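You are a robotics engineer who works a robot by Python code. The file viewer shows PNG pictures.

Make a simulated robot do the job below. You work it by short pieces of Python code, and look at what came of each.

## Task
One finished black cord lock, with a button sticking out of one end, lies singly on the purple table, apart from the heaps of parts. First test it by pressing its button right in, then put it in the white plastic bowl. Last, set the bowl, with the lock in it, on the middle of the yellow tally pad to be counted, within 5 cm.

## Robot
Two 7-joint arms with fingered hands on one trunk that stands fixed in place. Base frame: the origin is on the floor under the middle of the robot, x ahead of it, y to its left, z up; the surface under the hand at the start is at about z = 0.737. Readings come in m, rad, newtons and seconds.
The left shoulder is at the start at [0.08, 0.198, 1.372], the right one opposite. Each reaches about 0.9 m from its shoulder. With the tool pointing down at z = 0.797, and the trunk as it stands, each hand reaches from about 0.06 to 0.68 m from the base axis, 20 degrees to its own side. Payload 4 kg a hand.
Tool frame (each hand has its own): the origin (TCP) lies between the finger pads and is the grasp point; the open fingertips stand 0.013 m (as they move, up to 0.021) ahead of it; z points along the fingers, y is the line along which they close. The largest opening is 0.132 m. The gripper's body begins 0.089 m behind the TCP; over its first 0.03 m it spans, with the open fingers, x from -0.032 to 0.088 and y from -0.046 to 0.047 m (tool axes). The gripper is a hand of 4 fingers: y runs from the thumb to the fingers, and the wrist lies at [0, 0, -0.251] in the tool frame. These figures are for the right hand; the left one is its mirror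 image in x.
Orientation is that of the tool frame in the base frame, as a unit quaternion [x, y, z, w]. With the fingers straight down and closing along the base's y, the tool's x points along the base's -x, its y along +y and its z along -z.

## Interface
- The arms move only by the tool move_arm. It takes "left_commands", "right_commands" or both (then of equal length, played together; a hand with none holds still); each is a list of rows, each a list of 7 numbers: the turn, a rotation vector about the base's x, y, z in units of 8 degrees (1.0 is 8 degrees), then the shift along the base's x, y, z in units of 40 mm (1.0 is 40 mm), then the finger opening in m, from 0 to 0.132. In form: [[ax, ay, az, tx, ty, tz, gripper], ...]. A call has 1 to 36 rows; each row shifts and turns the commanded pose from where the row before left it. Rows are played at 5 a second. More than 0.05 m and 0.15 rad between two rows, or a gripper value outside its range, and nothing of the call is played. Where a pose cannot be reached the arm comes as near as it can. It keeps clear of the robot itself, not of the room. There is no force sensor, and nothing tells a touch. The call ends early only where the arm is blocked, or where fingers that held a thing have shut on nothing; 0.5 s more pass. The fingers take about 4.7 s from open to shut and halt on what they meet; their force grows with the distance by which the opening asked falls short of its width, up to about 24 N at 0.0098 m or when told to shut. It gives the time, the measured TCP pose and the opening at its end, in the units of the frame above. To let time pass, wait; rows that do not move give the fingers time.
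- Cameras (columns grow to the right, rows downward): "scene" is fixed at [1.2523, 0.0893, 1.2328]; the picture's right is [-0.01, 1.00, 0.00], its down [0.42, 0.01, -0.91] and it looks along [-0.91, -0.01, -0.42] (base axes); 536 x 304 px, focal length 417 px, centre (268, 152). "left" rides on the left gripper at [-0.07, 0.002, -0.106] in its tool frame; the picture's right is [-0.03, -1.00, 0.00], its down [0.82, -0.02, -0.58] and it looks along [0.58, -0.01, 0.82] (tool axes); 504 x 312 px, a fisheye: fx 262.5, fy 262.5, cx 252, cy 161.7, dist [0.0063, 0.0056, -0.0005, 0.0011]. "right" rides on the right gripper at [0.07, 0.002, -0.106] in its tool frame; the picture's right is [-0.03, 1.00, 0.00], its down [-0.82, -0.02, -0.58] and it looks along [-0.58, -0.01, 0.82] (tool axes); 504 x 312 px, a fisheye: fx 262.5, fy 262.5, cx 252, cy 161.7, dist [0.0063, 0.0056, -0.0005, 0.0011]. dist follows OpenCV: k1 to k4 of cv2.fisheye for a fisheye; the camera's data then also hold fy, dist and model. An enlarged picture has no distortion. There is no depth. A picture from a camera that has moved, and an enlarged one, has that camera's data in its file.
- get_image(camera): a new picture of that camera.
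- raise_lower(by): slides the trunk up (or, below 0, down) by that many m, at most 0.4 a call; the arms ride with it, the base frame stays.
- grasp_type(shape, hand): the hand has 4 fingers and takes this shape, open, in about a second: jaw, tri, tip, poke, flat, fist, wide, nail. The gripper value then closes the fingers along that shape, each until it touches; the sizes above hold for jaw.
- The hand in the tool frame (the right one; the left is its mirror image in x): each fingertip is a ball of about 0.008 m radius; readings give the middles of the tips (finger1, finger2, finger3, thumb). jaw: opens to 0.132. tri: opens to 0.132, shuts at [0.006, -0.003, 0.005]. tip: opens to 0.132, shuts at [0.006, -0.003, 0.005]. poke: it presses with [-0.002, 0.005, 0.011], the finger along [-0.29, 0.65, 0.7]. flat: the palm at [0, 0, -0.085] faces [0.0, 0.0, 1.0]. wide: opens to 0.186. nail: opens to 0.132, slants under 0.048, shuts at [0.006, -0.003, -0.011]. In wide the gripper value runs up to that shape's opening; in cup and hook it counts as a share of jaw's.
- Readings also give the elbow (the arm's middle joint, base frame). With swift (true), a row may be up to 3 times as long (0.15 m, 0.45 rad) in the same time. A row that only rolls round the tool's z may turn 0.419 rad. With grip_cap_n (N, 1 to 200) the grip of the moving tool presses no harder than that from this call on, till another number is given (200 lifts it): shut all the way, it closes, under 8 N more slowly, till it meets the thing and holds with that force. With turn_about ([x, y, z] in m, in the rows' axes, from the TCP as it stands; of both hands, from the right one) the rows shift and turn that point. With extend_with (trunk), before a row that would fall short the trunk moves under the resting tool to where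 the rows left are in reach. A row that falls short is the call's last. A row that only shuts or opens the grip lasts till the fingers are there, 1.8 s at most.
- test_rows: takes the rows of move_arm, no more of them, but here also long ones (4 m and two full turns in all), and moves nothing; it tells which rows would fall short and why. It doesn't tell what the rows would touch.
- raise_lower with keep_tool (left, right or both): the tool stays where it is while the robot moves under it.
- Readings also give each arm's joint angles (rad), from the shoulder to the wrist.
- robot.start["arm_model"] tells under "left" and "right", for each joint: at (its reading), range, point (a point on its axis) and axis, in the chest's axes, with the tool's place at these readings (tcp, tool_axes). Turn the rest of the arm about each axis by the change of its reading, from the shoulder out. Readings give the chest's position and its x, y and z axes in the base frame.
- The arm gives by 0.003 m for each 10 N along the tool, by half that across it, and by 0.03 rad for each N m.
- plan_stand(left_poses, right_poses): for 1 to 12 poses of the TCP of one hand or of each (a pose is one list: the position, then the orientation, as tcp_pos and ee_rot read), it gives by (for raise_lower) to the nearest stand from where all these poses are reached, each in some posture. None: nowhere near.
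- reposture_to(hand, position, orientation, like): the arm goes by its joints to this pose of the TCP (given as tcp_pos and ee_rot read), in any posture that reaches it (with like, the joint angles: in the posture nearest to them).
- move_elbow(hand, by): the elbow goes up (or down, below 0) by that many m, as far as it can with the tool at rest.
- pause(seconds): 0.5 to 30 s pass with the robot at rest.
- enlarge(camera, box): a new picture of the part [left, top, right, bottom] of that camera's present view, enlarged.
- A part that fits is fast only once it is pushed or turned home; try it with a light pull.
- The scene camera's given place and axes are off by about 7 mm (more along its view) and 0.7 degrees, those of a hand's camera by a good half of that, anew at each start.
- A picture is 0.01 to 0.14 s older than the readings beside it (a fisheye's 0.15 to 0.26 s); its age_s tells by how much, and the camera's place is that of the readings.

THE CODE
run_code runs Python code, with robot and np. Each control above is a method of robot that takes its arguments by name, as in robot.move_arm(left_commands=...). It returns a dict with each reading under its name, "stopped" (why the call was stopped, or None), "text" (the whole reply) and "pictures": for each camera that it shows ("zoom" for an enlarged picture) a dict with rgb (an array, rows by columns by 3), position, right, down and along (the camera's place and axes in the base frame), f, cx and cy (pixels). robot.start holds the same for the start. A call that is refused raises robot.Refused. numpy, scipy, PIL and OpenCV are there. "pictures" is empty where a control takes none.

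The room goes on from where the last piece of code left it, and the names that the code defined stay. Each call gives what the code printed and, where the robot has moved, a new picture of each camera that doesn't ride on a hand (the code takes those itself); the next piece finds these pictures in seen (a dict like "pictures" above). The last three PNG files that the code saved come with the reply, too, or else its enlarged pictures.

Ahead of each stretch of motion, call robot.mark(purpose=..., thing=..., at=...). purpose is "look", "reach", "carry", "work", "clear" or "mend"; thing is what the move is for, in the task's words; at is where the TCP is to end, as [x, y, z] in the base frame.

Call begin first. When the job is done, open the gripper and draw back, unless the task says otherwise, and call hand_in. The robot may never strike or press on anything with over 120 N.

Request:
begin()

```text
The code runs in /workdir/runs/start0.
time_s: 0.0
left_tcp_pos: [0.3641, 0.1338, 0.9599]
left_ee_rot: [0.0, 1.0, -0.001, 0.0]
left_width: 0.1319
left_shape: jaw
left_fingertips: [[-0.0181, 0.0735, 0.0043], [0.018, 0.0737, 0.0047], [0.0178, -0.074, 0.006], [-0.0176, -0.0741, 0.0055]]
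left_joint angles: [-0.218, -0.796, 1.318, 1.445, 2.091, 2.585, -2.403]
left_elbow: [0.0747, 0.1975, 1.1269]
right_tcp_pos: [0.3684, -0.1257, 1.0273]
right_ee_rot: [-0.001, 1.0, 0.0, 0.0]
right_width: 0.1317
right_shape: jaw
right_fingertips: [[0.018, 0.0738, 0.0053], [-0.0177, 0.074, 0.0054], [-0.0184, -0.0729, 0.0045], [0.0181, -0.0742, 0.0053]]
right_joint angles: [-0.248, -0.892, 1.639, 1.312, 1.847, 2.861, 0.524]
right_elbow: [0.0917, -0.1958, 1.1663]
trunk travel left (down, up): [-0.781, 0.059]
chest position: [0.0009, -0.0004, 1.3704]
chest axes: [[1.0, 0.0002, -0.0009], [-0.0002, 1.0, 0.0], [0.0009, 0.0, 1.0]]
at 0 s; pictures: scene
```

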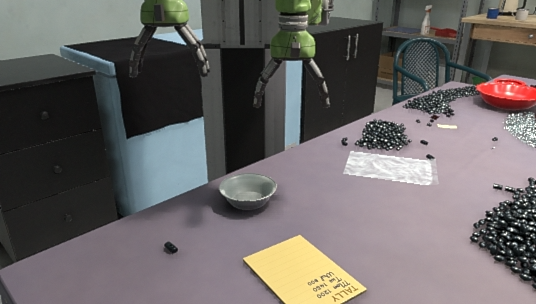

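```python
from PIL import Image
import cv2
def save(p,name,s=1):
    im=Image.fromarray(np.asarray(p['rgb']).astype('uint8'))
    if s!=1: im=im.resize((im.width*s,im.height*s),Image.LANCZOS)
    im.save(name)
print(robot.start.keys())
print({k:v for k,v in robot.start['pictures']['scene'].items() if k!='rgb'})
r=robot.enlarge(camera='scene',box=[150,232,192,262]); z1=r['pictures']['zoom']; print(r['text']); print({k:v for k,v in z1.items() if k!='rgb'}, z1['rgb'].shape)
save(z1,'z1.png')
r=robot.get_image(camera='right'); pr=r['pictures']['right']; save(pr,'r.png',2);print({k:v for k,v in pr.items() if k!='rgb'})
r=robot.get_image(camera='left'); pl=r['pictures']['left']; save(pl,'l.png',2)
print(robot.start['arm_model'])
```

```text
dict_keys(['stopped', 'text', 'time_s', 'left_tcp_pos', 'left_ee_rot', 'left_width', 'left_shape', 'left_fingertips', 'left_joint angles', 'left_elbow', 'right_tcp_pos', 'right_ee_rot', 'right_width', 'right_shape', 'right_fingertips', 'right_joint angles', 'right_elbow', 'trunk travel left (down, up)', 'chest position', 'chest axes', 'pictures', 'arm_model'])
{'position': array([1.2523, 0.0893, 1.2328]), 'right': array([-0.0132,  0.9999,  0.    ]), 'down': array([ 0.4189,  0.0055, -0.908 ]), 'along': array([-0.9079, -0.0119, -0.4189]), 'f': 417.1, 'cx': 268.0, 'cy': 152.0, 'age_s': 0.062}
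10.13 times; it has an f, cx and cy of its own
{'position': array([1.2523, 0.0893, 1.2328]), 'right': array([-0.0132,  0.9999,  0.    ]), 'down': array([ 0.4189,  0.0055, -0.908 ]), 'along': array([-0.9079, -0.0119, -0.4189]), 'f': 4226.3, 'cx': 1250.9, 'cy': -810.7, 'age_s': 0.062} (304, 536, 3)
{'position': array([ 0.2983, -0.1229,  1.134 ]), 'right': array([2.510e-02, 9.997e-01, 2.000e-04]), 'down': array([ 0.8164, -0.0205,  0.5771]), 'along': array([ 0.5769, -0.0142, -0.8167]), 'f': 262.5, 'cx': 252.0, 'cy': 161.7, 'fy': 262.5, 'dist': array([ 0.0063,  0.0056, -0.0005,  0.0011]), 'model': 'fisheye', 'age_s': 0.19}
{'left': {'at': [-0.21834, -0.79552, 1.31772, 1.44583, 2.09038, 2.58553, -2.40402], 'range': [[-1.8675, 1.8675], [-1.15192, 2.16421], [-0.45379, 1.65806], [0.03491, 2.56563], [-2.86234, 2.86234], [-2.86234, 2.86234], [-3.00197, 3.00197]], 'point': [[0.0787, 0.1975, 0.1003], [0.0788, 0.1975, 0.0002], [-0.0382, 0.2235, -0.1174], [0.0741, 0.1986, -0.2449], [0.1757, 0.1761, -0.2403], [0.3624, 0.1346, -0.1598], [0.3624, 0.1346, -0.2298]], 'axis': [[-0.0009, 0.0, 1.0], [-0.2166, -0.9763, -0.0002], [-0.2166, -0.9763, -0.0002], [-0.2166, -0.9763, -0.0002], [-0.8999, 0.1997, -0.3877], [-0.6415, 0.5826, 0.499], [-0.001, 0.0009, 1.0]], 'slides': [False, False, False, False, False, False, False], 'tcp': [0.3626, 0.1344, -0.4112], 'tool_axes': [[-1.0, -0.0004, -0.0009], [-0.0004, 1.0, -0.0009], [0.001, -0.0009, -1.0]]}, 'right': {'at': [-0.24801, -0.89221, 1.63956, 1.31301, 1.84708, 2.86007, 0.52395], 'range': [[-1.8675, 1.8675], [-1.15192, 2.16421], [-0.45379, 1.65806], [0.03491, 2.56563], [-2.86234, 2.86234], [-2.86234, 2.86234], [-3.00197, 3.00197]], 'point': [[0.0787, -0.1976, 0.1003], [0.0788, -0.1976, 0.0002], [-0.0479, -0.2296, -0.1053], [0.0885, -0.1951, -0.2039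], [0.1884, -0.1698, -0.1897], [0.3658, -0.1249, -0.0919], [0.3659, -0.1249, -0.1619]], 'axis': [[0.0009, 0.0, -1.0], [0.2454, -0.9694, 0.0002], [0.2454, -0.9694, 0.0002], [0.2454, -0.9694, 0.0002], [0.8551, 0.2166, 0.4711], [0.7502, 0.4334, -0.4993], [0.0011, 0.0001, -1.0]], 'slides': [False, False, False, False, False, False, False], 'tcp': [0.3661, -0.1249, -0.3433], 'tool_axes': [[-1.0, -0.0002, -0.0011], [-0.0002, 1.0, 0.0001], [0.0011, 0.0001, -1.0]]}}
at 0 s; pictures: z1.png, r.png, l.png
```

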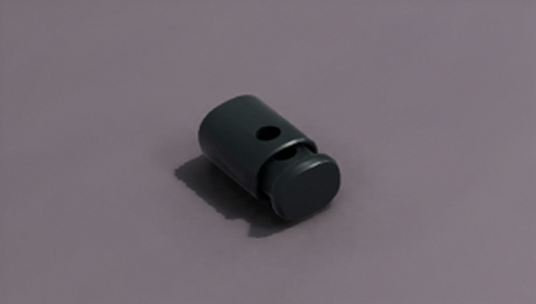

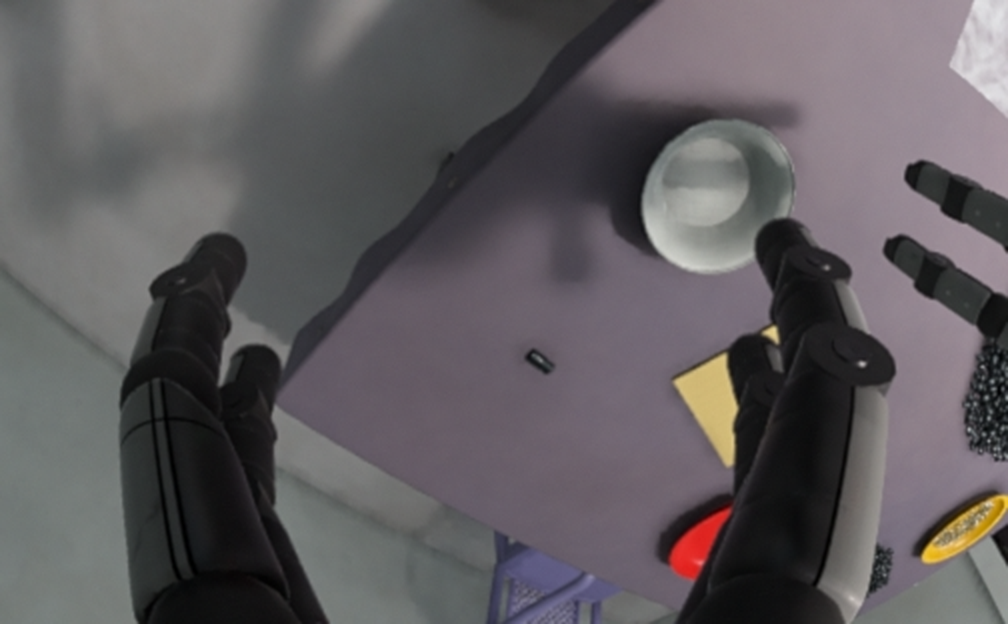

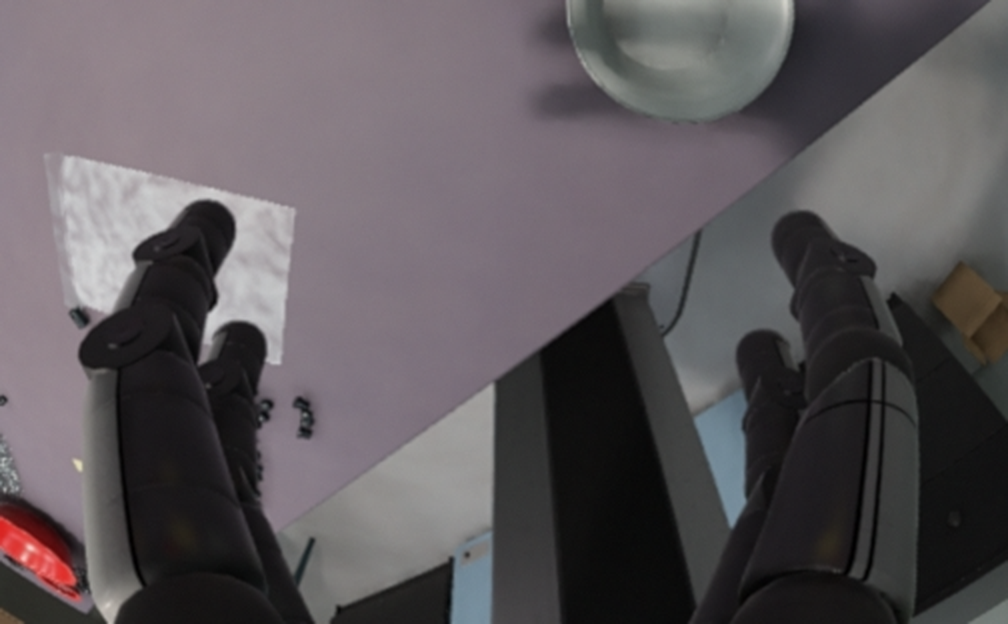

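```python
def zoom(cam,box,name=None,s=2):
    r=robot.enlarge(camera=cam,box=box); p=r['pictures']['zoom']
    if name: save(p,name,s)
    return p
def info(p): print({k:(np.round(v,4).tolist() if isinstance(v,np.ndarray) else v) for k,v in p.items() if k!='rgb'}, p['rgb'].shape)
zl_r=zoom('right',[250,168,290,193],'a.png'); info(zl_r)
zb_s=zoom('scene',[205,165,293,215],'b.png'); info(zb_s)
zo=zoom('scene',[325,95,505,195],'c.png')
```

```text
{'position': [0.2983, -0.1229, 1.134], 'right': [0.0251, 0.9997, 0.0002], 'down': [0.8164, -0.0205, 0.5771], 'along': [0.5769, -0.0142, -0.8167], 'f': 1880.2, 'cx': 121.4, 'cy': 115.8, 'age_s': 0.19} (504, 504, 3)
{'position': [1.2523, 0.0893, 1.2328], 'right': [-0.0132, 0.9999, 0.0], 'down': [0.4189, 0.0055, -0.908], 'along': [-0.9079, -0.0119, -0.4189], 'f': 2535.8, 'cx': 383.5, 'cy': -79.0, 'age_s': 0.062} (304, 536, 3)
at 0 s; pictures: a.png, b.png, c.png
```

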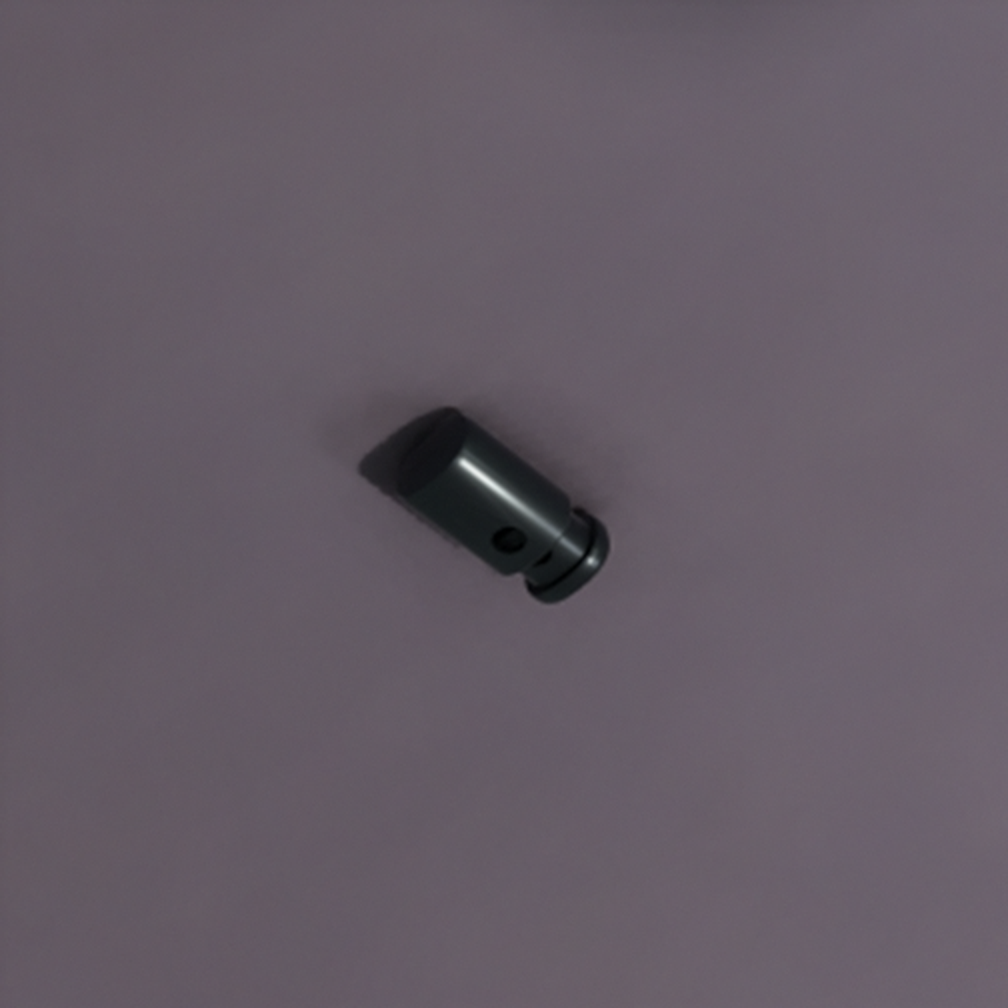

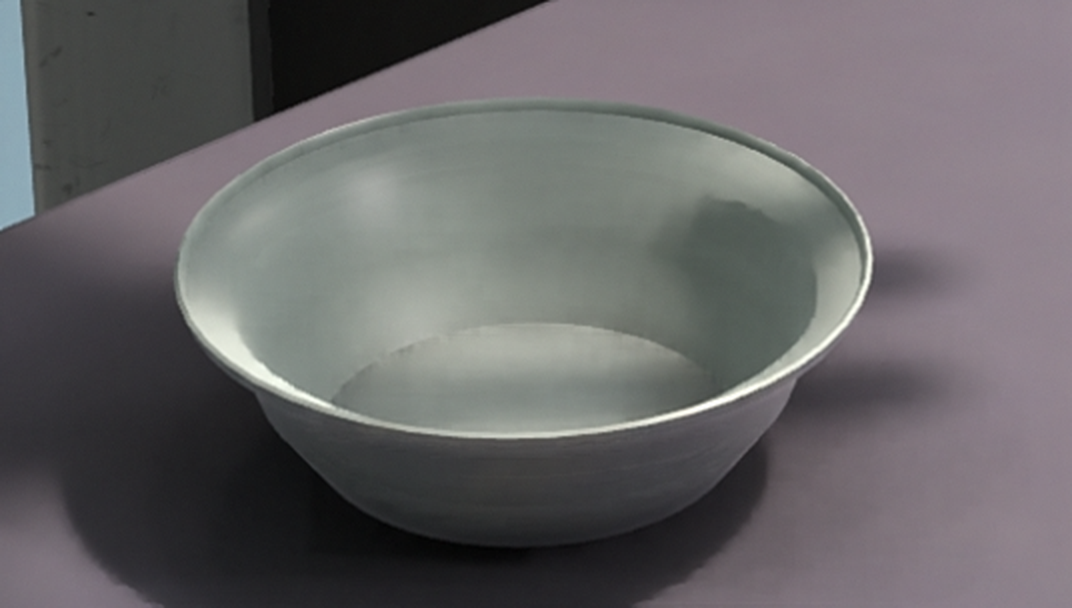

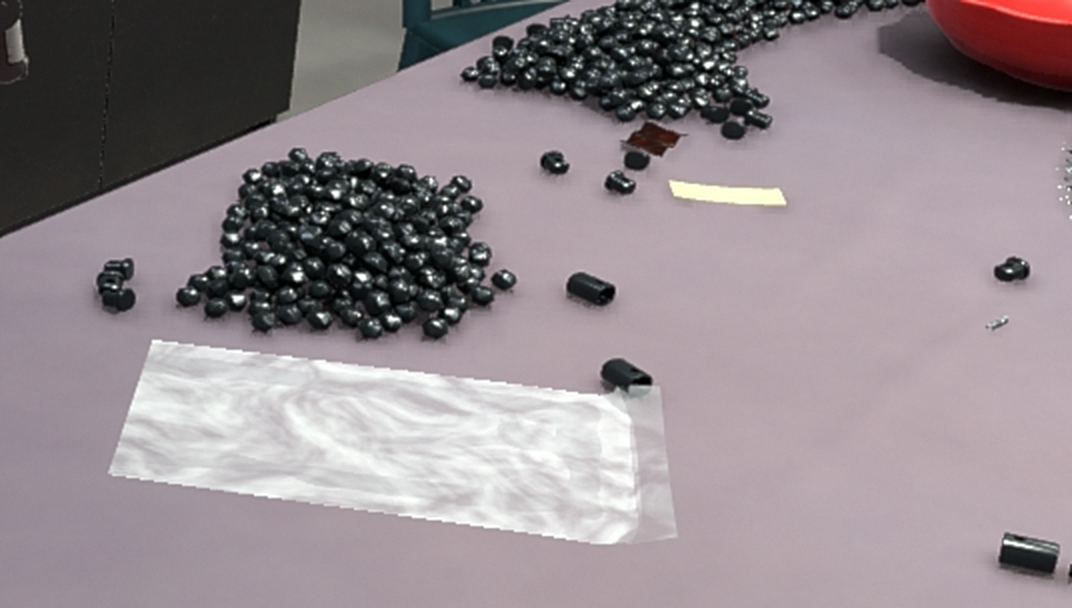

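```python
def ray(p,u,v):
    f=p['f']; fy=p.get('fy',f)
    x=(u-p['cx'])/f; y=(v-p['cy'])/fy
    if p.get('model')=='fisheye':
        q=cv2.fisheye.undistortPoints(np.array([[[u,v]]],float),np.array([[f,0,p['cx']],[0,fy,p['cy']],[0,0,1.]]),np.array(p['dist'],float))
        x,y=q[0,0]
    d=np.array(p['along'])+x*np.array(p['right'])+y*np.array(p['down'])
    return np.array(p['position'],float),d/np.linalg.norm(d)
def onz(p,u,v,z):
    o,d=ray(p,u,v); return o+d*(z-o[2])/d[2]
def tri(*obs):
    A=np.zeros((3,3));b=np.zeros(3);R=[]
    for p,u,v in obs:
        o,d=ray(p,u,v);M=np.eye(3)-np.outer(d,d);A+=M;b+=M@o;R.append((o,M))
    X=np.linalg.solve(A,b); return X,[float(np.linalg.norm(M@(X-o))) for o,M in R]
def proj(p,X):
    X=np.atleast_2d(X)-np.array(p['position']);c=np.stack([X@p['right'],X@p['down'],X@p['along']],1)
    x=c[:,0]/c[:,2];y=c[:,1]/c[:,2]
    if p.get('model')=='fisheye':
        r=np.hypot(x,y);th=np.arctan2(np.hypot(c[:,0],c[:,1]),c[:,2]);k=p['dist']
        td=th*(1+k[0]*th**2+k[1]*th**4+k[2]*th**6+k[3]*th**8);x=x*td/r;y=y*td/r
    return np.stack([p['cx']+p['f']*x,p['cy']+p.get('fy',p['f'])*y],1)
np.set_printoptions(precision=4,suppress=True)
print('hole',tri((z1,268,133),(zl_r,509/2,540/2)))
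print('button face', onz(z1,307,191,0.744), 'back face',onz(zl_r,433/2,453/2,0.744))
for n,uv in dict(a=(243,259),b=(299,235),c=(367,289)).items(): print(n,onz(robot.start['pictures']['scene'],*uv,0.74))
zp=zoom('scene',[235,225,375,304],'a.png');info(zp)
zb_r=zoom('right',[312,50,406,144],'b.png');info(zb_r)
zp_r=zoom('right',[325,155,405,240],'c.png');info(zp_r)
```

```text
hole (array([ 0.6215, -0.0976,  0.7496]), [0.002161382657075276, 0.002161382657075256])
button face [ 0.6313 -0.091   0.744 ] back face [ 0.6103 -0.1054  0.744 ]
a [0.6477 0.0361 0.74  ]
b [0.5738 0.1415 0.74  ]
c [0.7208 0.2455 0.74  ]
{'position': [1.2523, 0.0893, 1.2328], 'right': [-0.0132, 0.9999, 0.0], 'down': [0.4189, 0.0055, -0.908], 'along': [-0.9079, -0.0119, -0.4189], 'f': 1596.8, 'cx': 126.3, 'cy': -277.9, 'age_s': 0.062} (304, 536, 3)
{'position': [0.2983, -0.1229, 1.134], 'right': [0.0251, 0.9997, 0.0002], 'down': [0.8164, -0.0205, 0.5771], 'along': [0.5769, -0.0142, -0.8167], 'f': 1053.1, 'cx': -245.7, 'cy': 560.0, 'age_s': 0.19} (504, 504, 3)
{'position': [0.2983, -0.1229, 1.134], 'right': [0.0251, 0.9997, 0.0002], 'down': [0.8164, -0.0205, 0.5771], 'along': [0.5769, -0.0142, -0.8167], 'f': 1277.7, 'cx': -364.7, 'cy': 47.9, 'age_s': 0.19} (504, 504, 3)
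at 0 s; pictures: a.png, b.png, c.png
```

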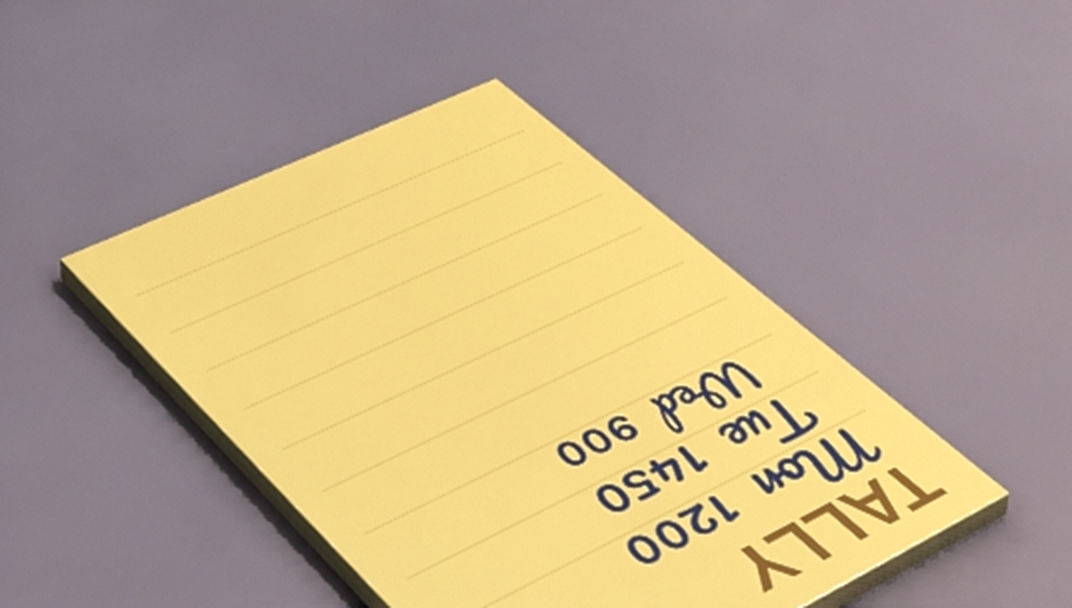

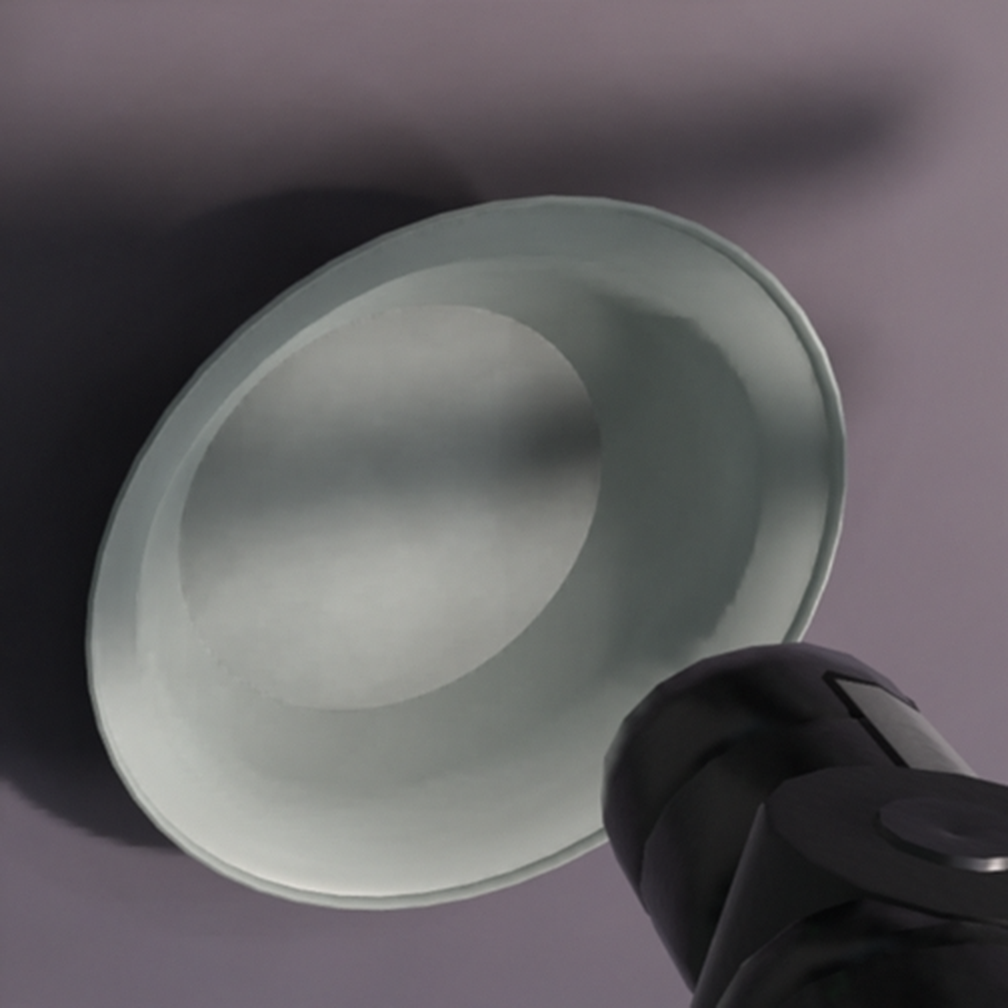

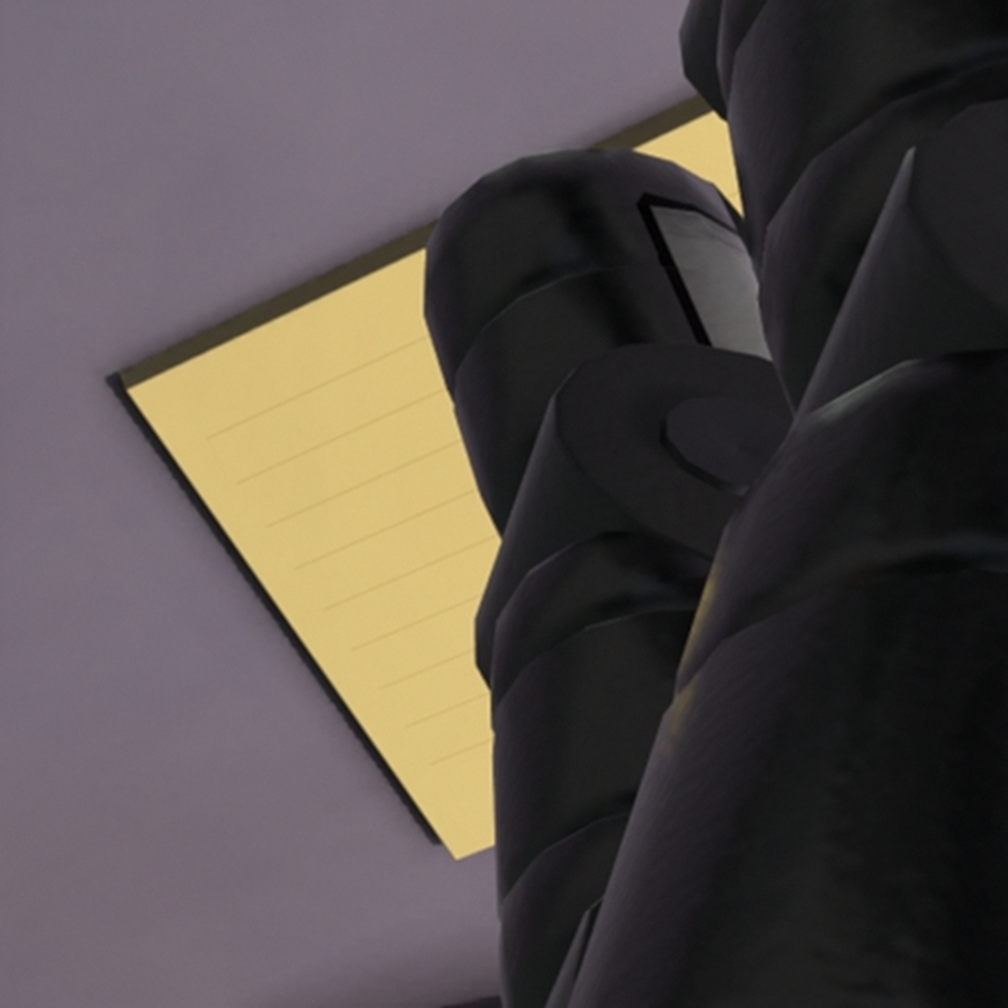

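```python
from scipy.optimize import least_squares
from scipy.spatial.transform import Rotation as Rot
print('pad corner a',tri((zp,61/2,260/2),(zp_r,127/2,389/2)))
for z in (0.743,):
    A=onz(zp,61/2,260/2,z);B=onz(zp,497/2,78/2,z);C=onz(zp,1008/2,493/2,z)
    print(A,B,C,(A+C)/2,np.linalg.norm(A-B),np.linalg.norm(C-B))
    print(onz(zp_r,127/2,389/2,z),onz(zp_r,457/2,860/2,z))
rim_s=np.array([(175,277),(190,224),(260,160),(400,111),(540,97),(700,119),(810,167),(873,258),(850,325),(760,390),(620,432),(490,441),(350,424),(240,380),(195,335)])/2
rim_r=np.array([(87,650),(110,525),(170,402),(300,278),(430,216),(560,195),(700,224),(800,307),(846,450),(825,592),(560,856),(380,909),(250,890),(130,800)])/2
bot_r=np.array([(179,550),(215,420),(320,329),(440,304),(550,343),(601,450),(560,580),(450,680),(340,710),(230,675)])/2
bot_s=np.array([(333,400),(400,349),(540,322),(650,341),(715,382)])/2
def fitc(obs,x0):
    def res(x):
        return np.concatenate([[np.linalg.norm(onz(p,u,v,x[2])[:2]-x[:2])-x[3] for u,v in pts] for p,pts in obs])
    s=least_squares(res,x0);return s.x,np.abs(s.fun).max()
print('rim',fitc([(zb_s,rim_s),(zb_r,rim_r)],[.45,.04,.78,.06]))
print('bot',fitc([(zb_s,bot_s),(zb_r,bot_r)],[.45,.04,.74,.03]))
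def circ(P):
    P=np.array(P)[:,:2];s=np.linalg.lstsq(np.c_[2*P,np.ones(len(P))],(P**2).sum(1),rcond=None)[0];return s[:2],np.sqrt(s[2]+s[0]**2+s[1]**2)
for z in(.775,.78,.785):
    print(z,circ([onz(zb_s,u,v,z) for u,v in rim_s]),circ([onz(zb_r,u,v,z) for u,v in rim_r]))
zl_r2=zoom('right',[259,170,281,191],'a.png'); info(zl_r2)
zl_s2=zoom('scene',[158,239,184,256],'b.png'); info(zl_s2)
zb_l=zoom('left',[270,0,410,75],'c.png'); info(zb_l)
```

```text
pad corner a (array([0.6508, 0.0392, 0.7446]), [0.0030062066113852636, 0.0030062066113852705])
[0.6502 0.0363 0.743 ] [0.5772 0.143  0.743 ] [0.724 0.244 0.743] [0.6871 0.1401 0.743 ] 0.12933580207059675 0.17816797437241585
[0.6521 0.043  0.743 ] [0.8038 0.1465 0.743 ]
rim (array([0.4413, 0.0375, 0.7748, 0.0644]), np.float64(0.005325747778293019))
bot (array([0.4413, 0.0388, 0.7383, 0.0394]), np.float64(0.00512459400509542))
0.775 (array([0.4427, 0.0341]), np.float64(0.06364971447633622)) (array([0.4406, 0.0414]), np.float64(0.06491922954919757))
0.78 (array([0.4515, 0.0347]), np.float64(0.06295454503032888)) (array([0.4386, 0.0391]), np.float64(0.06401506200672924))
0.785 (array([0.4604, 0.0353]), np.float64(0.06225937558432371)) (array([0.4366, 0.0369]), np.float64(0.0631108944642623))
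{'position': [0.2983, -0.1229, 1.134], 'right': [0.0251, 0.9997, 0.0002], 'down': [0.8164, -0.0205, 0.5771], 'along': [0.5769, -0.0142, -0.8167], 'f': 1880.2, 'cx': 122.3, 'cy': 116.3, 'age_s': 0.19} (504, 504, 3)
{'position': [1.2523, 0.0893, 1.2328], 'right': [-0.0132, 0.9999, 0.0], 'down': [0.4189, 0.0055, -0.908], 'along': [-0.9079, -0.0119, -0.4189], 'f': 6673.1, 'cx': 1820.0, 'cy': -1376.0, 'age_s': 0.062} (304, 536, 3)
{'position': [0.4338, 0.1373, 1.0655], 'right': [0.0264, -0.9997, 0.0001], 'down': [-0.8152, -0.0214, 0.5789], 'along': [-0.5787, -0.0153, -0.8154], 'f': 688.6, 'cx': -49.3, 'cy': 653.0, 'age_s': 0.166} (504, 504, 3)
at 0 s; pictures: a.png, b.png, c.png
```

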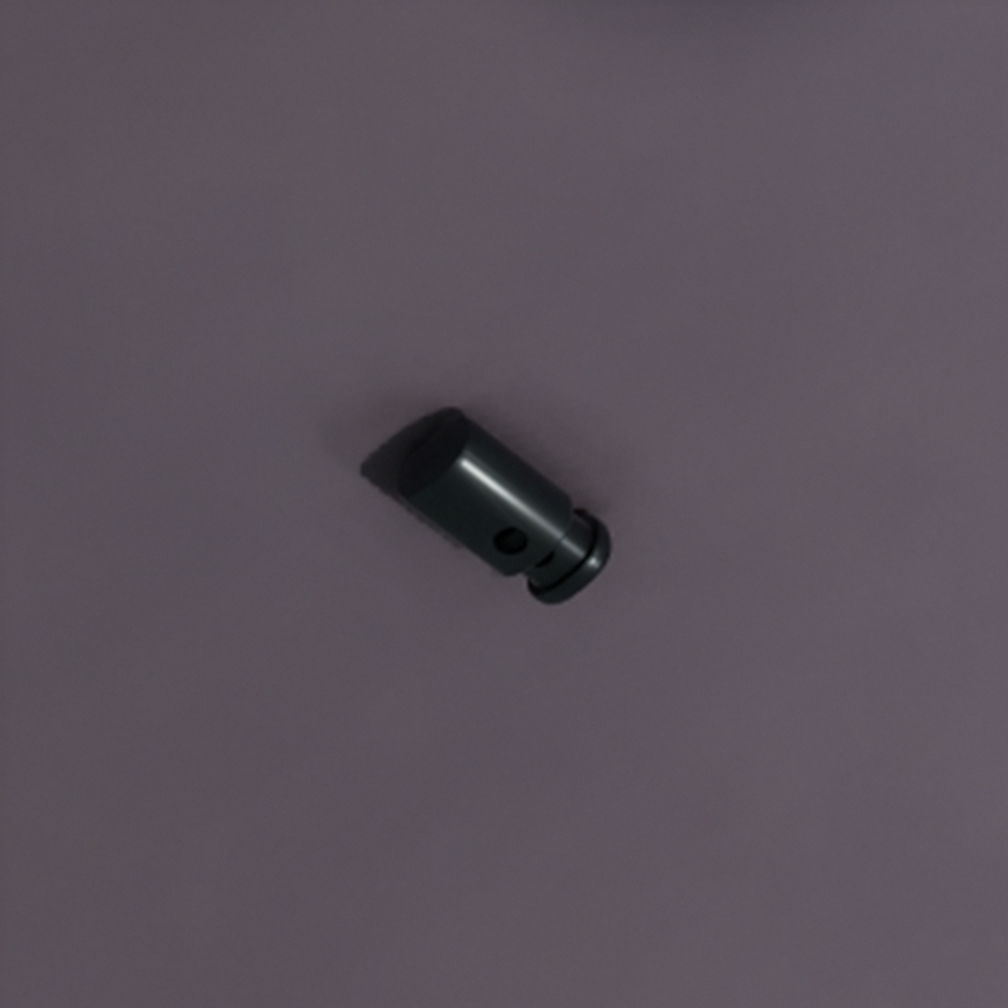

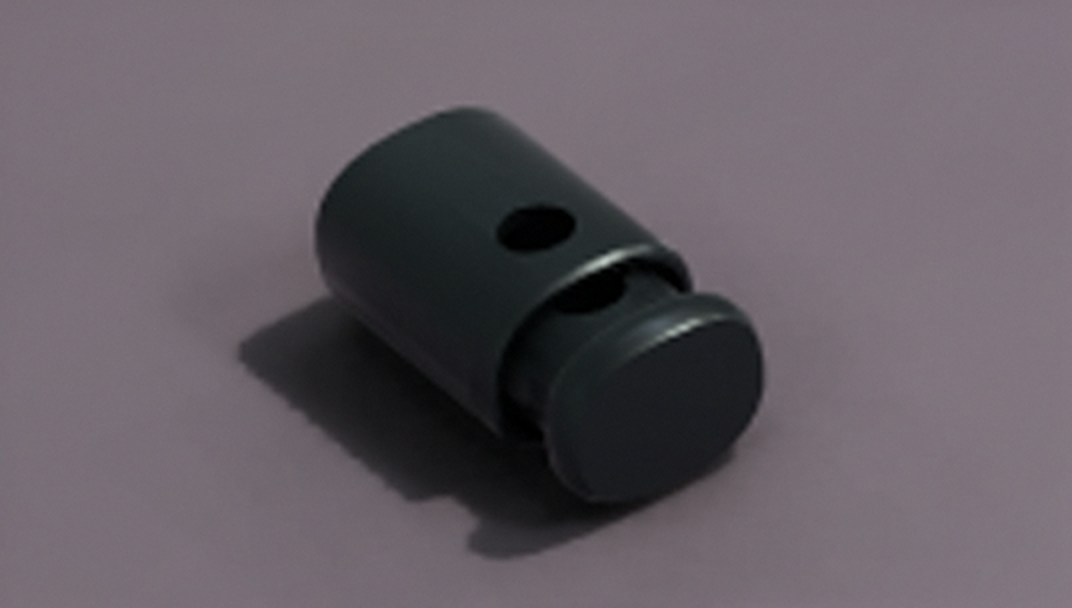

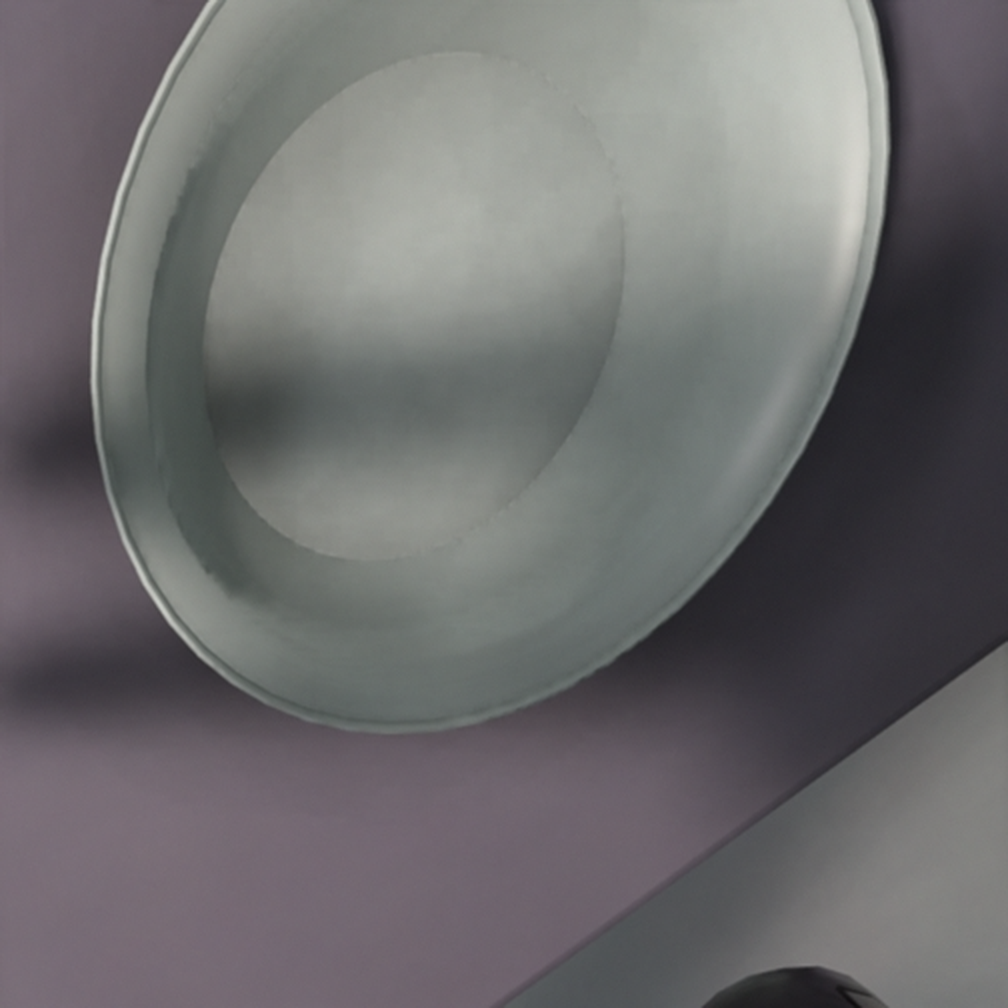

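```python
from scipy.spatial import ConvexHull
def lockpts(x,y,z0,psi,w,h,s0,s1,n=2.4):
    t=np.linspace(0,2*np.pi,72,endpoint=False)
    a=np.array([np.cos(psi),np.sin(psi),0]);b=np.array([-np.sin(psi),np.cos(psi),0]);c=np.array([0,0,1.])
    ring=np.outer(np.sign(np.cos(t))*abs(np.cos(t))**(2/n)*w/2,b)+np.outer(np.sign(np.sin(t))*abs(np.sin(t))**(2/n)*h/2,c)
    o=np.array([x,y,z0+h/2])
    return np.vstack([o+ring+a*s0,o+ring+a*s1])
def hulld(P,q):
    H=ConvexHull(P);return (q@H.equations[:,:2].T+H.equations[:,2]).max(1)
bar_s=np.array([(315,235),(330,185),(380,135),(430,113),(468,107),(500,117),(580,180),(665,247),(690,277),(325,285),(400,355),(495,435)])/2
cap_s=np.array([(547,430),(558,385),(610,330),(700,294),(745,312),(765,370),(750,425),(690,478),(610,504),(565,483)])/2
bar_r=np.array([(398,480),(410,445),(432,418),(455,408),(520,455),(570,498),(408,500),(460,541),(503,573)])/2
cap_r=np.array([(527,586),(537,600),(555,604),(585,587),(606,562),(611,545),(603,523),(584,509)])/2
def res(v):
    psi,w,h,Lb,g,L,xs,ys,xr,yr=v;o=[]
    for p,b,c,x,y in((zl_s2,bar_s,cap_s,xs,ys),(zl_r2,bar_r,cap_r,xr,yr)):
        k=1 if p is zl_r2 else .5
        o+=list(k*hulld(proj(p,lockpts(x,y,.737,psi,w,h,-L/2,-L/2+Lb)),b))+list(k*hulld(proj(p,lockpts(x,y,.737,psi,w,h,-L/2+Lb+g,L/2)),c))
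    return np.array(o)
s=least_squares(res,[.6,.014,.012,.018,.004,.026,.62,-.099,.621,-.096],x_scale=[.1]+[.001]*9)
print(np.degrees(s.x[0]),s.x,np.abs(s.fun).max())
def Rdown(head):
    h=np.radians(head);y=np.array([np.cos(h),np.sin(h),0]);z=np.array([0,0,-1.]);return Rot.from_matrix(np.c_[np.cross(y,z),y,z])
q=Rdown(37).as_quat().tolist()
print(robot.plan_stand(right_poses=[[.621,-.097,.75]+q,[.621,-.097,.82]+q,[.441,.039,.76]+q])['text'])
rim_l=np.array([(207,0),(130,160),(92,350),(115,520),(200,660),(300,720),(400,734),(550,695),(700,590),(820,415),(880,230),(888,100)])/2
bot_l=np.array([(204,360),(230,220),(330,98),(450,51),(560,95),(624,240),(590,385),(500,510),(375,560),(260,515)])/2
print('rim',fitc([(zb_l,rim_l),(zb_r,rim_r)],[.45,.04,.78,.06]))
print('bot',fitc([(zb_l,bot_l),(zb_r,bot_r)],[.45,.04,.74,.03]))
zoom('scene',[110,0,230,90],'a.png');zoom('scene',[235,10,355,120],'b.png');
```

```text
44.9644784558734 [ 0.7848  0.0136  0.0116  0.0196  0.0055  0.0273  0.62   -0.1007  0.6208
 -0.0961] 2.532010353129351
by: -0.2
rim (array([0.4377, 0.0399, 0.78  , 0.0645]), np.float64(0.002136426175499473))
bot (array([0.4378, 0.0399, 0.743 , 0.0391]), np.float64(0.001700214332496744))
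at 0 s; pictures: scene, a.png, b.png
```

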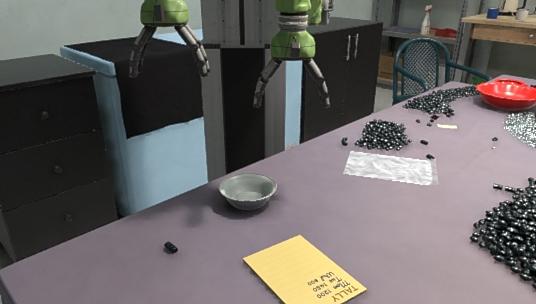

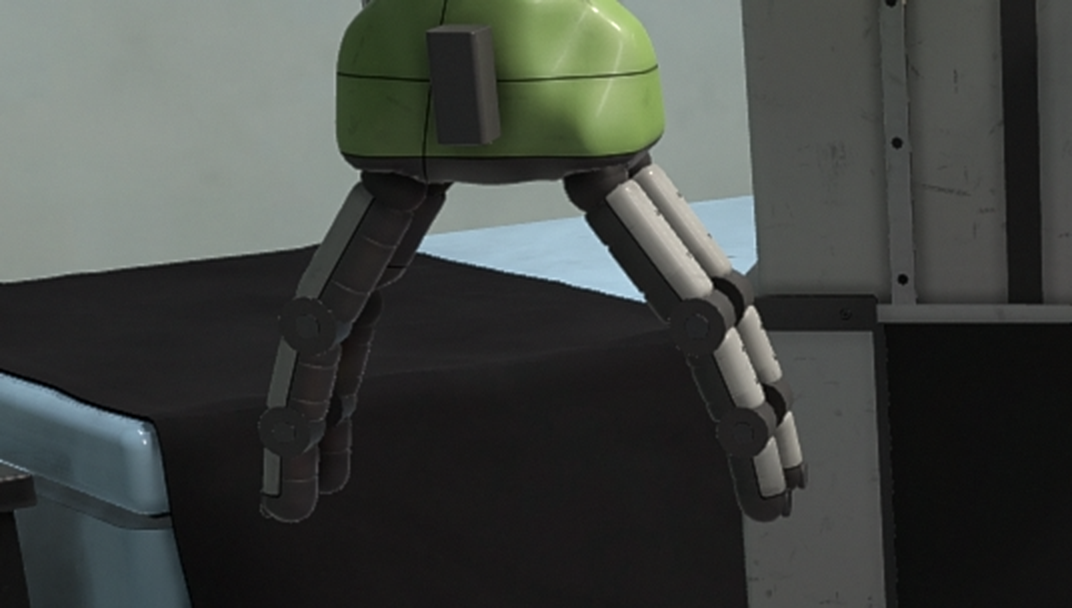

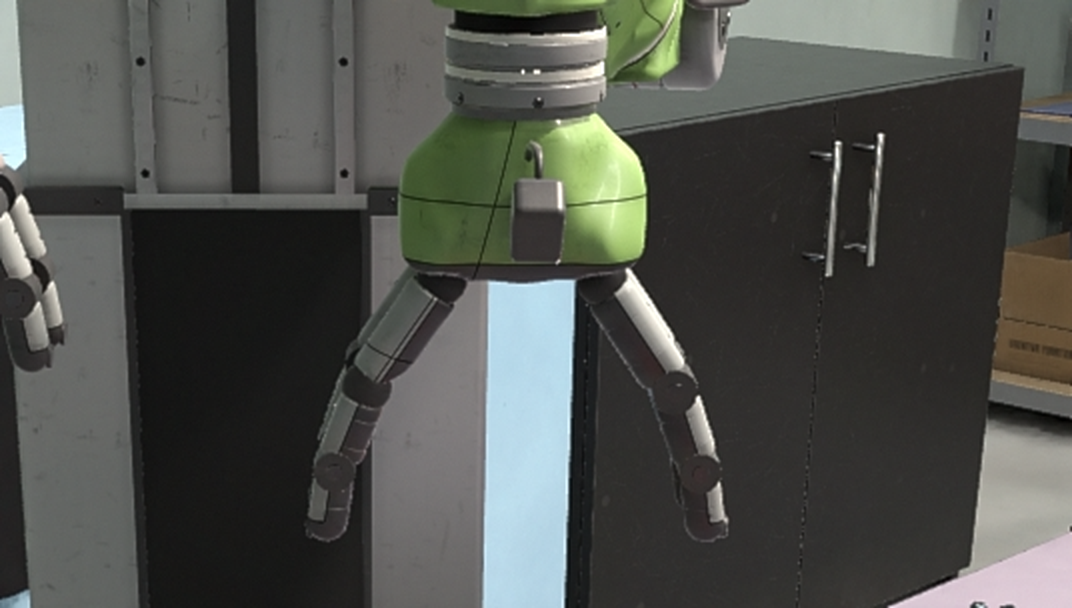

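```python
def row(p0,R0,p1,R1,g):
    return list(np.degrees((R1*R0.inv()).as_rotvec())/8)+list((np.array(p1)-np.array(p0))/.04)+[g]
S=robot.start
pR=np.array(S['right_tcp_pos']);RR=Rot.from_quat(S['right_ee_rot']);pL=np.array(S['left_tcp_pos']);RL=Rot.from_quat(S['left_ee_rot'])
R1=Rdown(43)
print(robot.test_rows(right_commands=[row(pR,RR,[.621,-.1,.82],R1,.05),row([.621,-.1,.82],R1,[.621,-.1,.75],R1,.05)])['text'])
def Rrim(az,tilt,sign=1):
    # az: direction from bowl centre to the gripped wall; tool z runs down the wall
    a=np.radians(az);t=np.radians(tilt);e=np.array([np.cos(a),np.sin(a),0]);k=np.array([0,0,1.])
    z=-e*np.sin(t)-k*np.cos(t);y=sign*(e*np.cos(t)-k*np.sin(t))
    return Rot.from_matrix(np.c_[np.cross(y,z),y,z]),e
bowl=np.array([.439,.040,0]);pad=np.array([.688,.142,0])
for hand,azs in(('left',(180,150,120,90)),('right',(180,210,240,270))):
  for az in azs:
    for sg in(1,-1):
        R,e=Rrim(az,25,sg);q=R.as_quat().tolist()
        P=[list(bowl+e*.054+[0,0,.767])+q,list(pad+e*.054+[0,0,.773])+q,list(pad+e*.054+[0,0,.82])+q]
        print(hand,az,sg,robot.plan_stand(**{hand+'_poses':P})['text'])
```

```text
right hand would fall short: row 2 (row 2: the arm is stretched; short by 0.024 m and 0.0 rad; the last pose is in reach with the trunk moved by -0.15 m; with extend_with the robot looks for a place from which the rows are in reach)
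right fingertips at the last pose, as now bent (base frame): [[0.662, -0.036, 0.745], [0.686, -0.062, 0.745], [0.578, -0.163, 0.745], [0.553, -0.136, 0.745]]
left 180 1 by: -0.1
left 180 -1 by: -0.1
left 150 1 by: -0.2
left 150 -1 by: -0.2
left 120 1 by: -0.3
left 120 -1 by: -0.3
left 90 1 by: None
left 90 -1 by: None
right 180 1 by: -0.3
right 180 -1 by: -0.2
right 210 1 by: -0.3
right 210 -1 by: -0.3
right 240 1 by: -0.3
right 240 -1 by: -0.3
right 270 1 by: None
right 270 -1 by: None
at 0 s; pictures: scene
```

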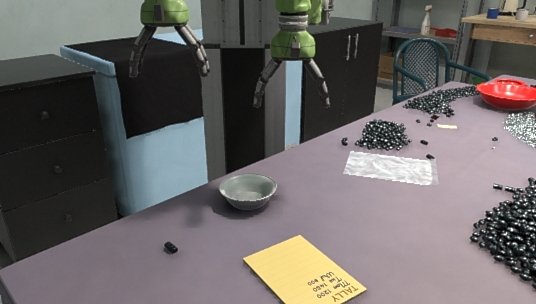

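```python
def chain(p,R,W,dz=0):
    rows=[]
    for p1,R1,g in W:
        p1=np.array(p1,float)+[0,0,dz];rows.append(row(p,R,p1,R1,g));p,R=p1,R1
    return rows
for dz in(.17,.2):
    print('dz',dz)
    WR=[([.621,-.1,.82],R1,.05),([.625,-.1,.745],R1,.05),([.621,-.1,.82],R1,.05),([.44,.04,.82],R1,.05),([.44,.04,.755],R1,.05),([.44,.04,.83],R1,.05),([.46,-.16,.87],R1,.05)]
    print(robot.test_rows(right_commands=chain(pR,RR,WR,dz))['text'])
    for az in(180,160):
        R,e=Rrim(az,28,1)
        WL=[([.40,.22,.87],R,.05),(bowl+e*.08+[0,0,.82],R,.05),(bowl+e*.054+[0,0,.767],R,.05),(bowl+e*.054+[0,0,.81],R,.05),(pad+e*.054+[0,0,.81],R,.05),(pad+e*.054+[0,0,.77],R,.05),(pad+e*.1+[0,0,.87],R,.05)]
        print(az,robot.test_rows(left_commands=chain(pL,RL,WL,dz))['text'])
```

```text
dz 0.17
every row is in reach
right fingertips at the last pose, as now bent (base frame): [[0.501, -0.096, 1.035], [0.525, -0.122, 1.035], [0.417, -0.223, 1.035], [0.392, -0.196, 1.035]]
180 every row is in reach
left fingertips at the last pose, as now bent (base frame): [[0.524, 0.161, 1.001], [0.524, 0.125, 1.001], [0.655, 0.125, 1.07], [0.655, 0.161, 1.07]]
160 every row is in reach
left fingertips at the last pose, as now bent (base frame): [[0.54, 0.215, 1.001], [0.528, 0.181, 1.001], [0.651, 0.137, 1.07], [0.663, 0.171, 1.07]]
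dz 0.2
right hand would fall short: row 4, 6, 7 (row 4: the arm would meet the other arm; short by 0.004 m and 0.0 rad; the last pose is in reach with the trunk moved by 0.05 m; with extend_with the robot looks for a place from which the rows are in reach)
right fingertips at the last pose, as now bent (base frame): [[0.501, -0.096, 1.065], [0.525, -0.122, 1.065], [0.417, -0.223, 1.065], [0.392, -0.196, 1.065]]
180 every row is in reach
left fingertips at the last pose, as now bent (base frame): [[0.524, 0.161, 1.031], [0.524, 0.125, 1.031], [0.655, 0.125, 1.1], [0.655, 0.161, 1.1]]
160 every row is in reach
left fingertips at the last pose, as now bent (base frame): [[0.54, 0.215, 1.031], [0.528, 0.181, 1.031], [0.651, 0.137, 1.1], [0.663, 0.171, 1.1]]
at 0 s; pictures: scene
```

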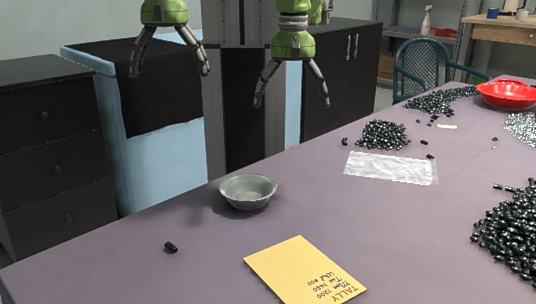

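```python
from scipy.spatial.transform import Slerp
cmd={'right':[pR.copy(),RR,.132],'left':[pL.copy(),RL,.132]}
def ease(n):
    t=np.linspace(0,1,n+1);return .45*t+.55*(3*t**2-2*t**3)
def seg(hand,p1,R1=None,g1=None,n=8,via=None):
    p0,R0,g0=cmd[hand];p1=np.array(p1,float);R1=R0 if R1 is None else R1;g1=g0 if g1 is None else g1
    C=[p0]+[np.array(v,float) for v in (via or [])]+[p1]
    def bez(t):
        Q=np.array(C)
        while len(Q)>1:Q=Q[:-1]*(1-t)+Q[1:]*t
        return Q[0]
    sl=Slerp([0,1],Rot.concatenate([R0,R1]));T=np.clip(ease(n),0,1);rows=[]
    for i in range(n): rows.append([float(x) for x in row(bez(T[i]),sl(T[i]),bez(T[i+1]),sl(T[i+1]),g0+(g1-g0)*(i+1)/n)])
    A=np.array(rows);assert np.linalg.norm(A[:,:3],axis=1).max()*np.radians(8)<.15 and np.linalg.norm(A[:,3:6],axis=1).max()*.04<.05
    cmd[hand]=[p1,R1,g1];return rows
def show(r,hands=('right',)):
    print('t',r['time_s'],'stopped',r['stopped'])
    for h in hands: print(h,r[h+'_tcp_pos'],r[h+'_ee_rot'],'w',r[h+'_width'],'\n tips',r[h+'_fingertips'],'\n q',r[h+'_joint angles'])
RB,eB=Rrim(170,30,1)
rr=seg('right',[.622,-.100,.99],Rdown(43),.044,n=16)
ll=seg('left',[.40,.23,1.05],RB,.05,n=16)
t=robot.test_rows(left_commands=ll,right_commands=rr)['text'];print(t)
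assert 'every row is in reach' in t
robot.mark(purpose='reach',thing='finished black cord lock',at=[.622,-.100,.81])
r=robot.grasp_type(shape='tip',hand='right');show(r)
r=robot.move_arm(left_commands=ll,right_commands=rr);show(r,('right','left'))
assert r['stopped'] is None
r=robot.raise_lower(by=-.18);show(r,('right','left'));print(r['chest position'])
for h in cmd: cmd[h][0]=cmd[h][0]+[0,0,-.18]
p=robot.get_image(camera='right')['pictures']['right'];save(p,'a.png',2)
p2=robot.get_image(camera='left')['pictures']['left'];save(p2,'b.png',2)
```

```text
every row is in reach
left fingertips at the last pose, as now bent (base frame): [[0.342, 0.259, 1.009], [0.336, 0.224, 1.009], [0.462, 0.201, 1.083], [0.468, 0.237, 1.083]]
right fingertips at the last pose, as now bent (base frame): [[0.663, -0.036, 0.985], [0.687, -0.062, 0.985], [0.579, -0.163, 0.985], [0.554, -0.136, 0.985]]
t 0.9 stopped None
right [0.3681, -0.1258, 1.0273] [-0.001, 1.0, 0.0, -0.001] w 0.1317 
 tips [[0.018, 0.0738, 0.0053], [-0.0177, 0.074, 0.0054], [-0.0184, -0.0729, 0.0045], [0.0181, -0.0742, 0.0053]] 
 q [-0.248, -0.894, 1.641, 1.311, 1.847, 2.861, 0.524]
t 3.7 stopped stopped in row 11 (left hand): the arm was blocked (arm near the robot's body); the commanded pose is now the measured one
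right [0.5153, -0.1085, 1.0052] [0.239, 0.971, -0.001, -0.003] w 0.0752 
 tips [[0.0182, 0.0453, 0.005], [-0.0175, 0.0448, 0.0057], [-0.018, -0.0452, 0.005], [0.0186, -0.045, 0.0049]] 
 q [-0.202, -0.115, 1.286, 0.806, 2.063, 2.616, 1.176]
left [0.3847, 0.1917, 1.012] [-0.388, 0.908, -0.121, 0.102] w 0.0793 
 tips [[-0.0178, 0.0469, 0.0054], [0.0178, 0.0472, 0.0048], [0.018, -0.0458, 0.0054], [-0.018, -0.0472, 0.0045]] 
 q [0.124, -0.799, 1.119, 1.874, 2.358, 2.484, -1.772]
Traceback (most recent call last):
  File "code8", line 27, in <module>
    assert r['stopped'] is None
           ^^^^^^^^^^^^^^^^^^^^
AssertionError
at 4 s; pictures: scene
```

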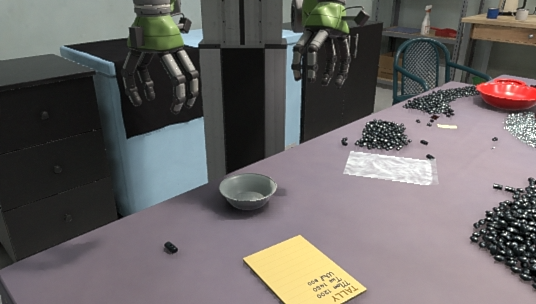

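```python
print(r['text'])
def fk(hand,q):
    m=S['arm_model'][hand];R=np.eye(3);t=np.zeros(3);pts=[]
    for i in range(7):
        p=np.array(m['point'][i]);a=np.array(m['axis'][i]);a/=np.linalg.norm(a);pts.append(R@p+t)
        Ri=Rot.from_rotvec(a*(q[i]-m['at'][i])).as_matrix();t=t+R@(p-Ri@p);R=R@Ri
    return R@np.array(m['tcp'])+t,R@np.array(m['tool_axes']).T,np.array(pts)
print(fk('left',r['left_joint angles']))
def sync(r,h): cmd[h]=[np.array(r[h+'_tcp_pos']),Rot.from_quat(r[h+'_ee_rot']),r[h+'_width']]
sync(r,'left');sync(r,'right')
zoom('scene',[190,0,390,113],'a.png');zoom('scene',[90,30,240,115],'b.png')
p=robot.get_image(camera='right')['pictures']['right'];u,v=proj(p,[.621,-.097,.743])[0];print(u,v)
zl_r3=zoom('right',[u-25,v-25,u+25,v+25],'c.png');info(zl_r3)
```

```text
time_s: 3.7
left_tcp_pos: [0.3847, 0.1917, 1.012]
left_ee_rot: [-0.388, 0.908, -0.121, 0.102]
left_width: 0.0793
left_shape: jaw
left_fingertips: [[-0.0178, 0.0469, 0.0054], [0.0178, 0.0472, 0.0048], [0.018, -0.0458, 0.0054], [-0.018, -0.0472, 0.0045]]
left_joint angles: [0.124, -0.799, 1.119, 1.874, 2.358, 2.484, -1.772]
left_elbow: [0.0466, 0.1938, 1.1016]
right_tcp_pos: [0.5153, -0.1085, 1.0052]
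right_ee_rot: [0.239, 0.971, -0.001, -0.003]
right_width: 0.0752
right_shape: tip
right_fingertips: [[0.0182, 0.0453, 0.005], [-0.0175, 0.0448, 0.0057], [-0.018, -0.0452, 0.005], [0.0186, -0.045, 0.0049]]
right_joint angles: [-0.202, -0.115, 1.286, 0.806, 2.063, 2.616, 1.176]
right_elbow: [0.2261, -0.1696, 1.1684]
left joints allow a turn about the tool's z of: [0.349, -5.061]
right joints allow a turn about the tool's z of: [1.92, -4.363]
trunk travel left (down, up): [-0.778, 0.062]
chest position: [0.0015, 0.0007, 1.3688]
chest axes: [[1.0, 0.0, -0.0014], [0.0, 1.0, -0.0002], [0.0014, 0.0002, 1.0]]
stopped in row 11 (left hand): the arm was blocked (arm near the robot's body); the commanded pose is now the measured one
(array([ 0.383 ,  0.1908, -0.3545]), array([[-0.6794, -0.6781,  0.2804],
       [-0.728 ,  0.6705, -0.1425],
       [-0.0913, -0.301 , -0.9492]]), array([[ 0.0787,  0.1975,  0.1003],
       [ 0.0788,  0.1975,  0.0002],
       [-0.0405,  0.1826, -0.117 ],
       [ 0.0459,  0.1934, -0.265 ],
       [ 0.1455,  0.2058, -0.2372],
       [ 0.3125,  0.2266, -0.1159],
       [ 0.3321,  0.2167, -0.1823]]))
292.45234311435325 106.33875575822732
{'position': [0.4551, -0.0747, 1.1117], 'right': [0.4838, 0.8752, -0.0025], 'down': [0.7166, -0.3945, 0.5752], 'along': [0.5025, -0.2802, -0.818], 'f': 1880.2, 'cx': -51.5, 'cy': 664.7, 'age_s': 0.171} (504, 504, 3)
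at 4 s; pictures: a.png, b.png, c.png
```

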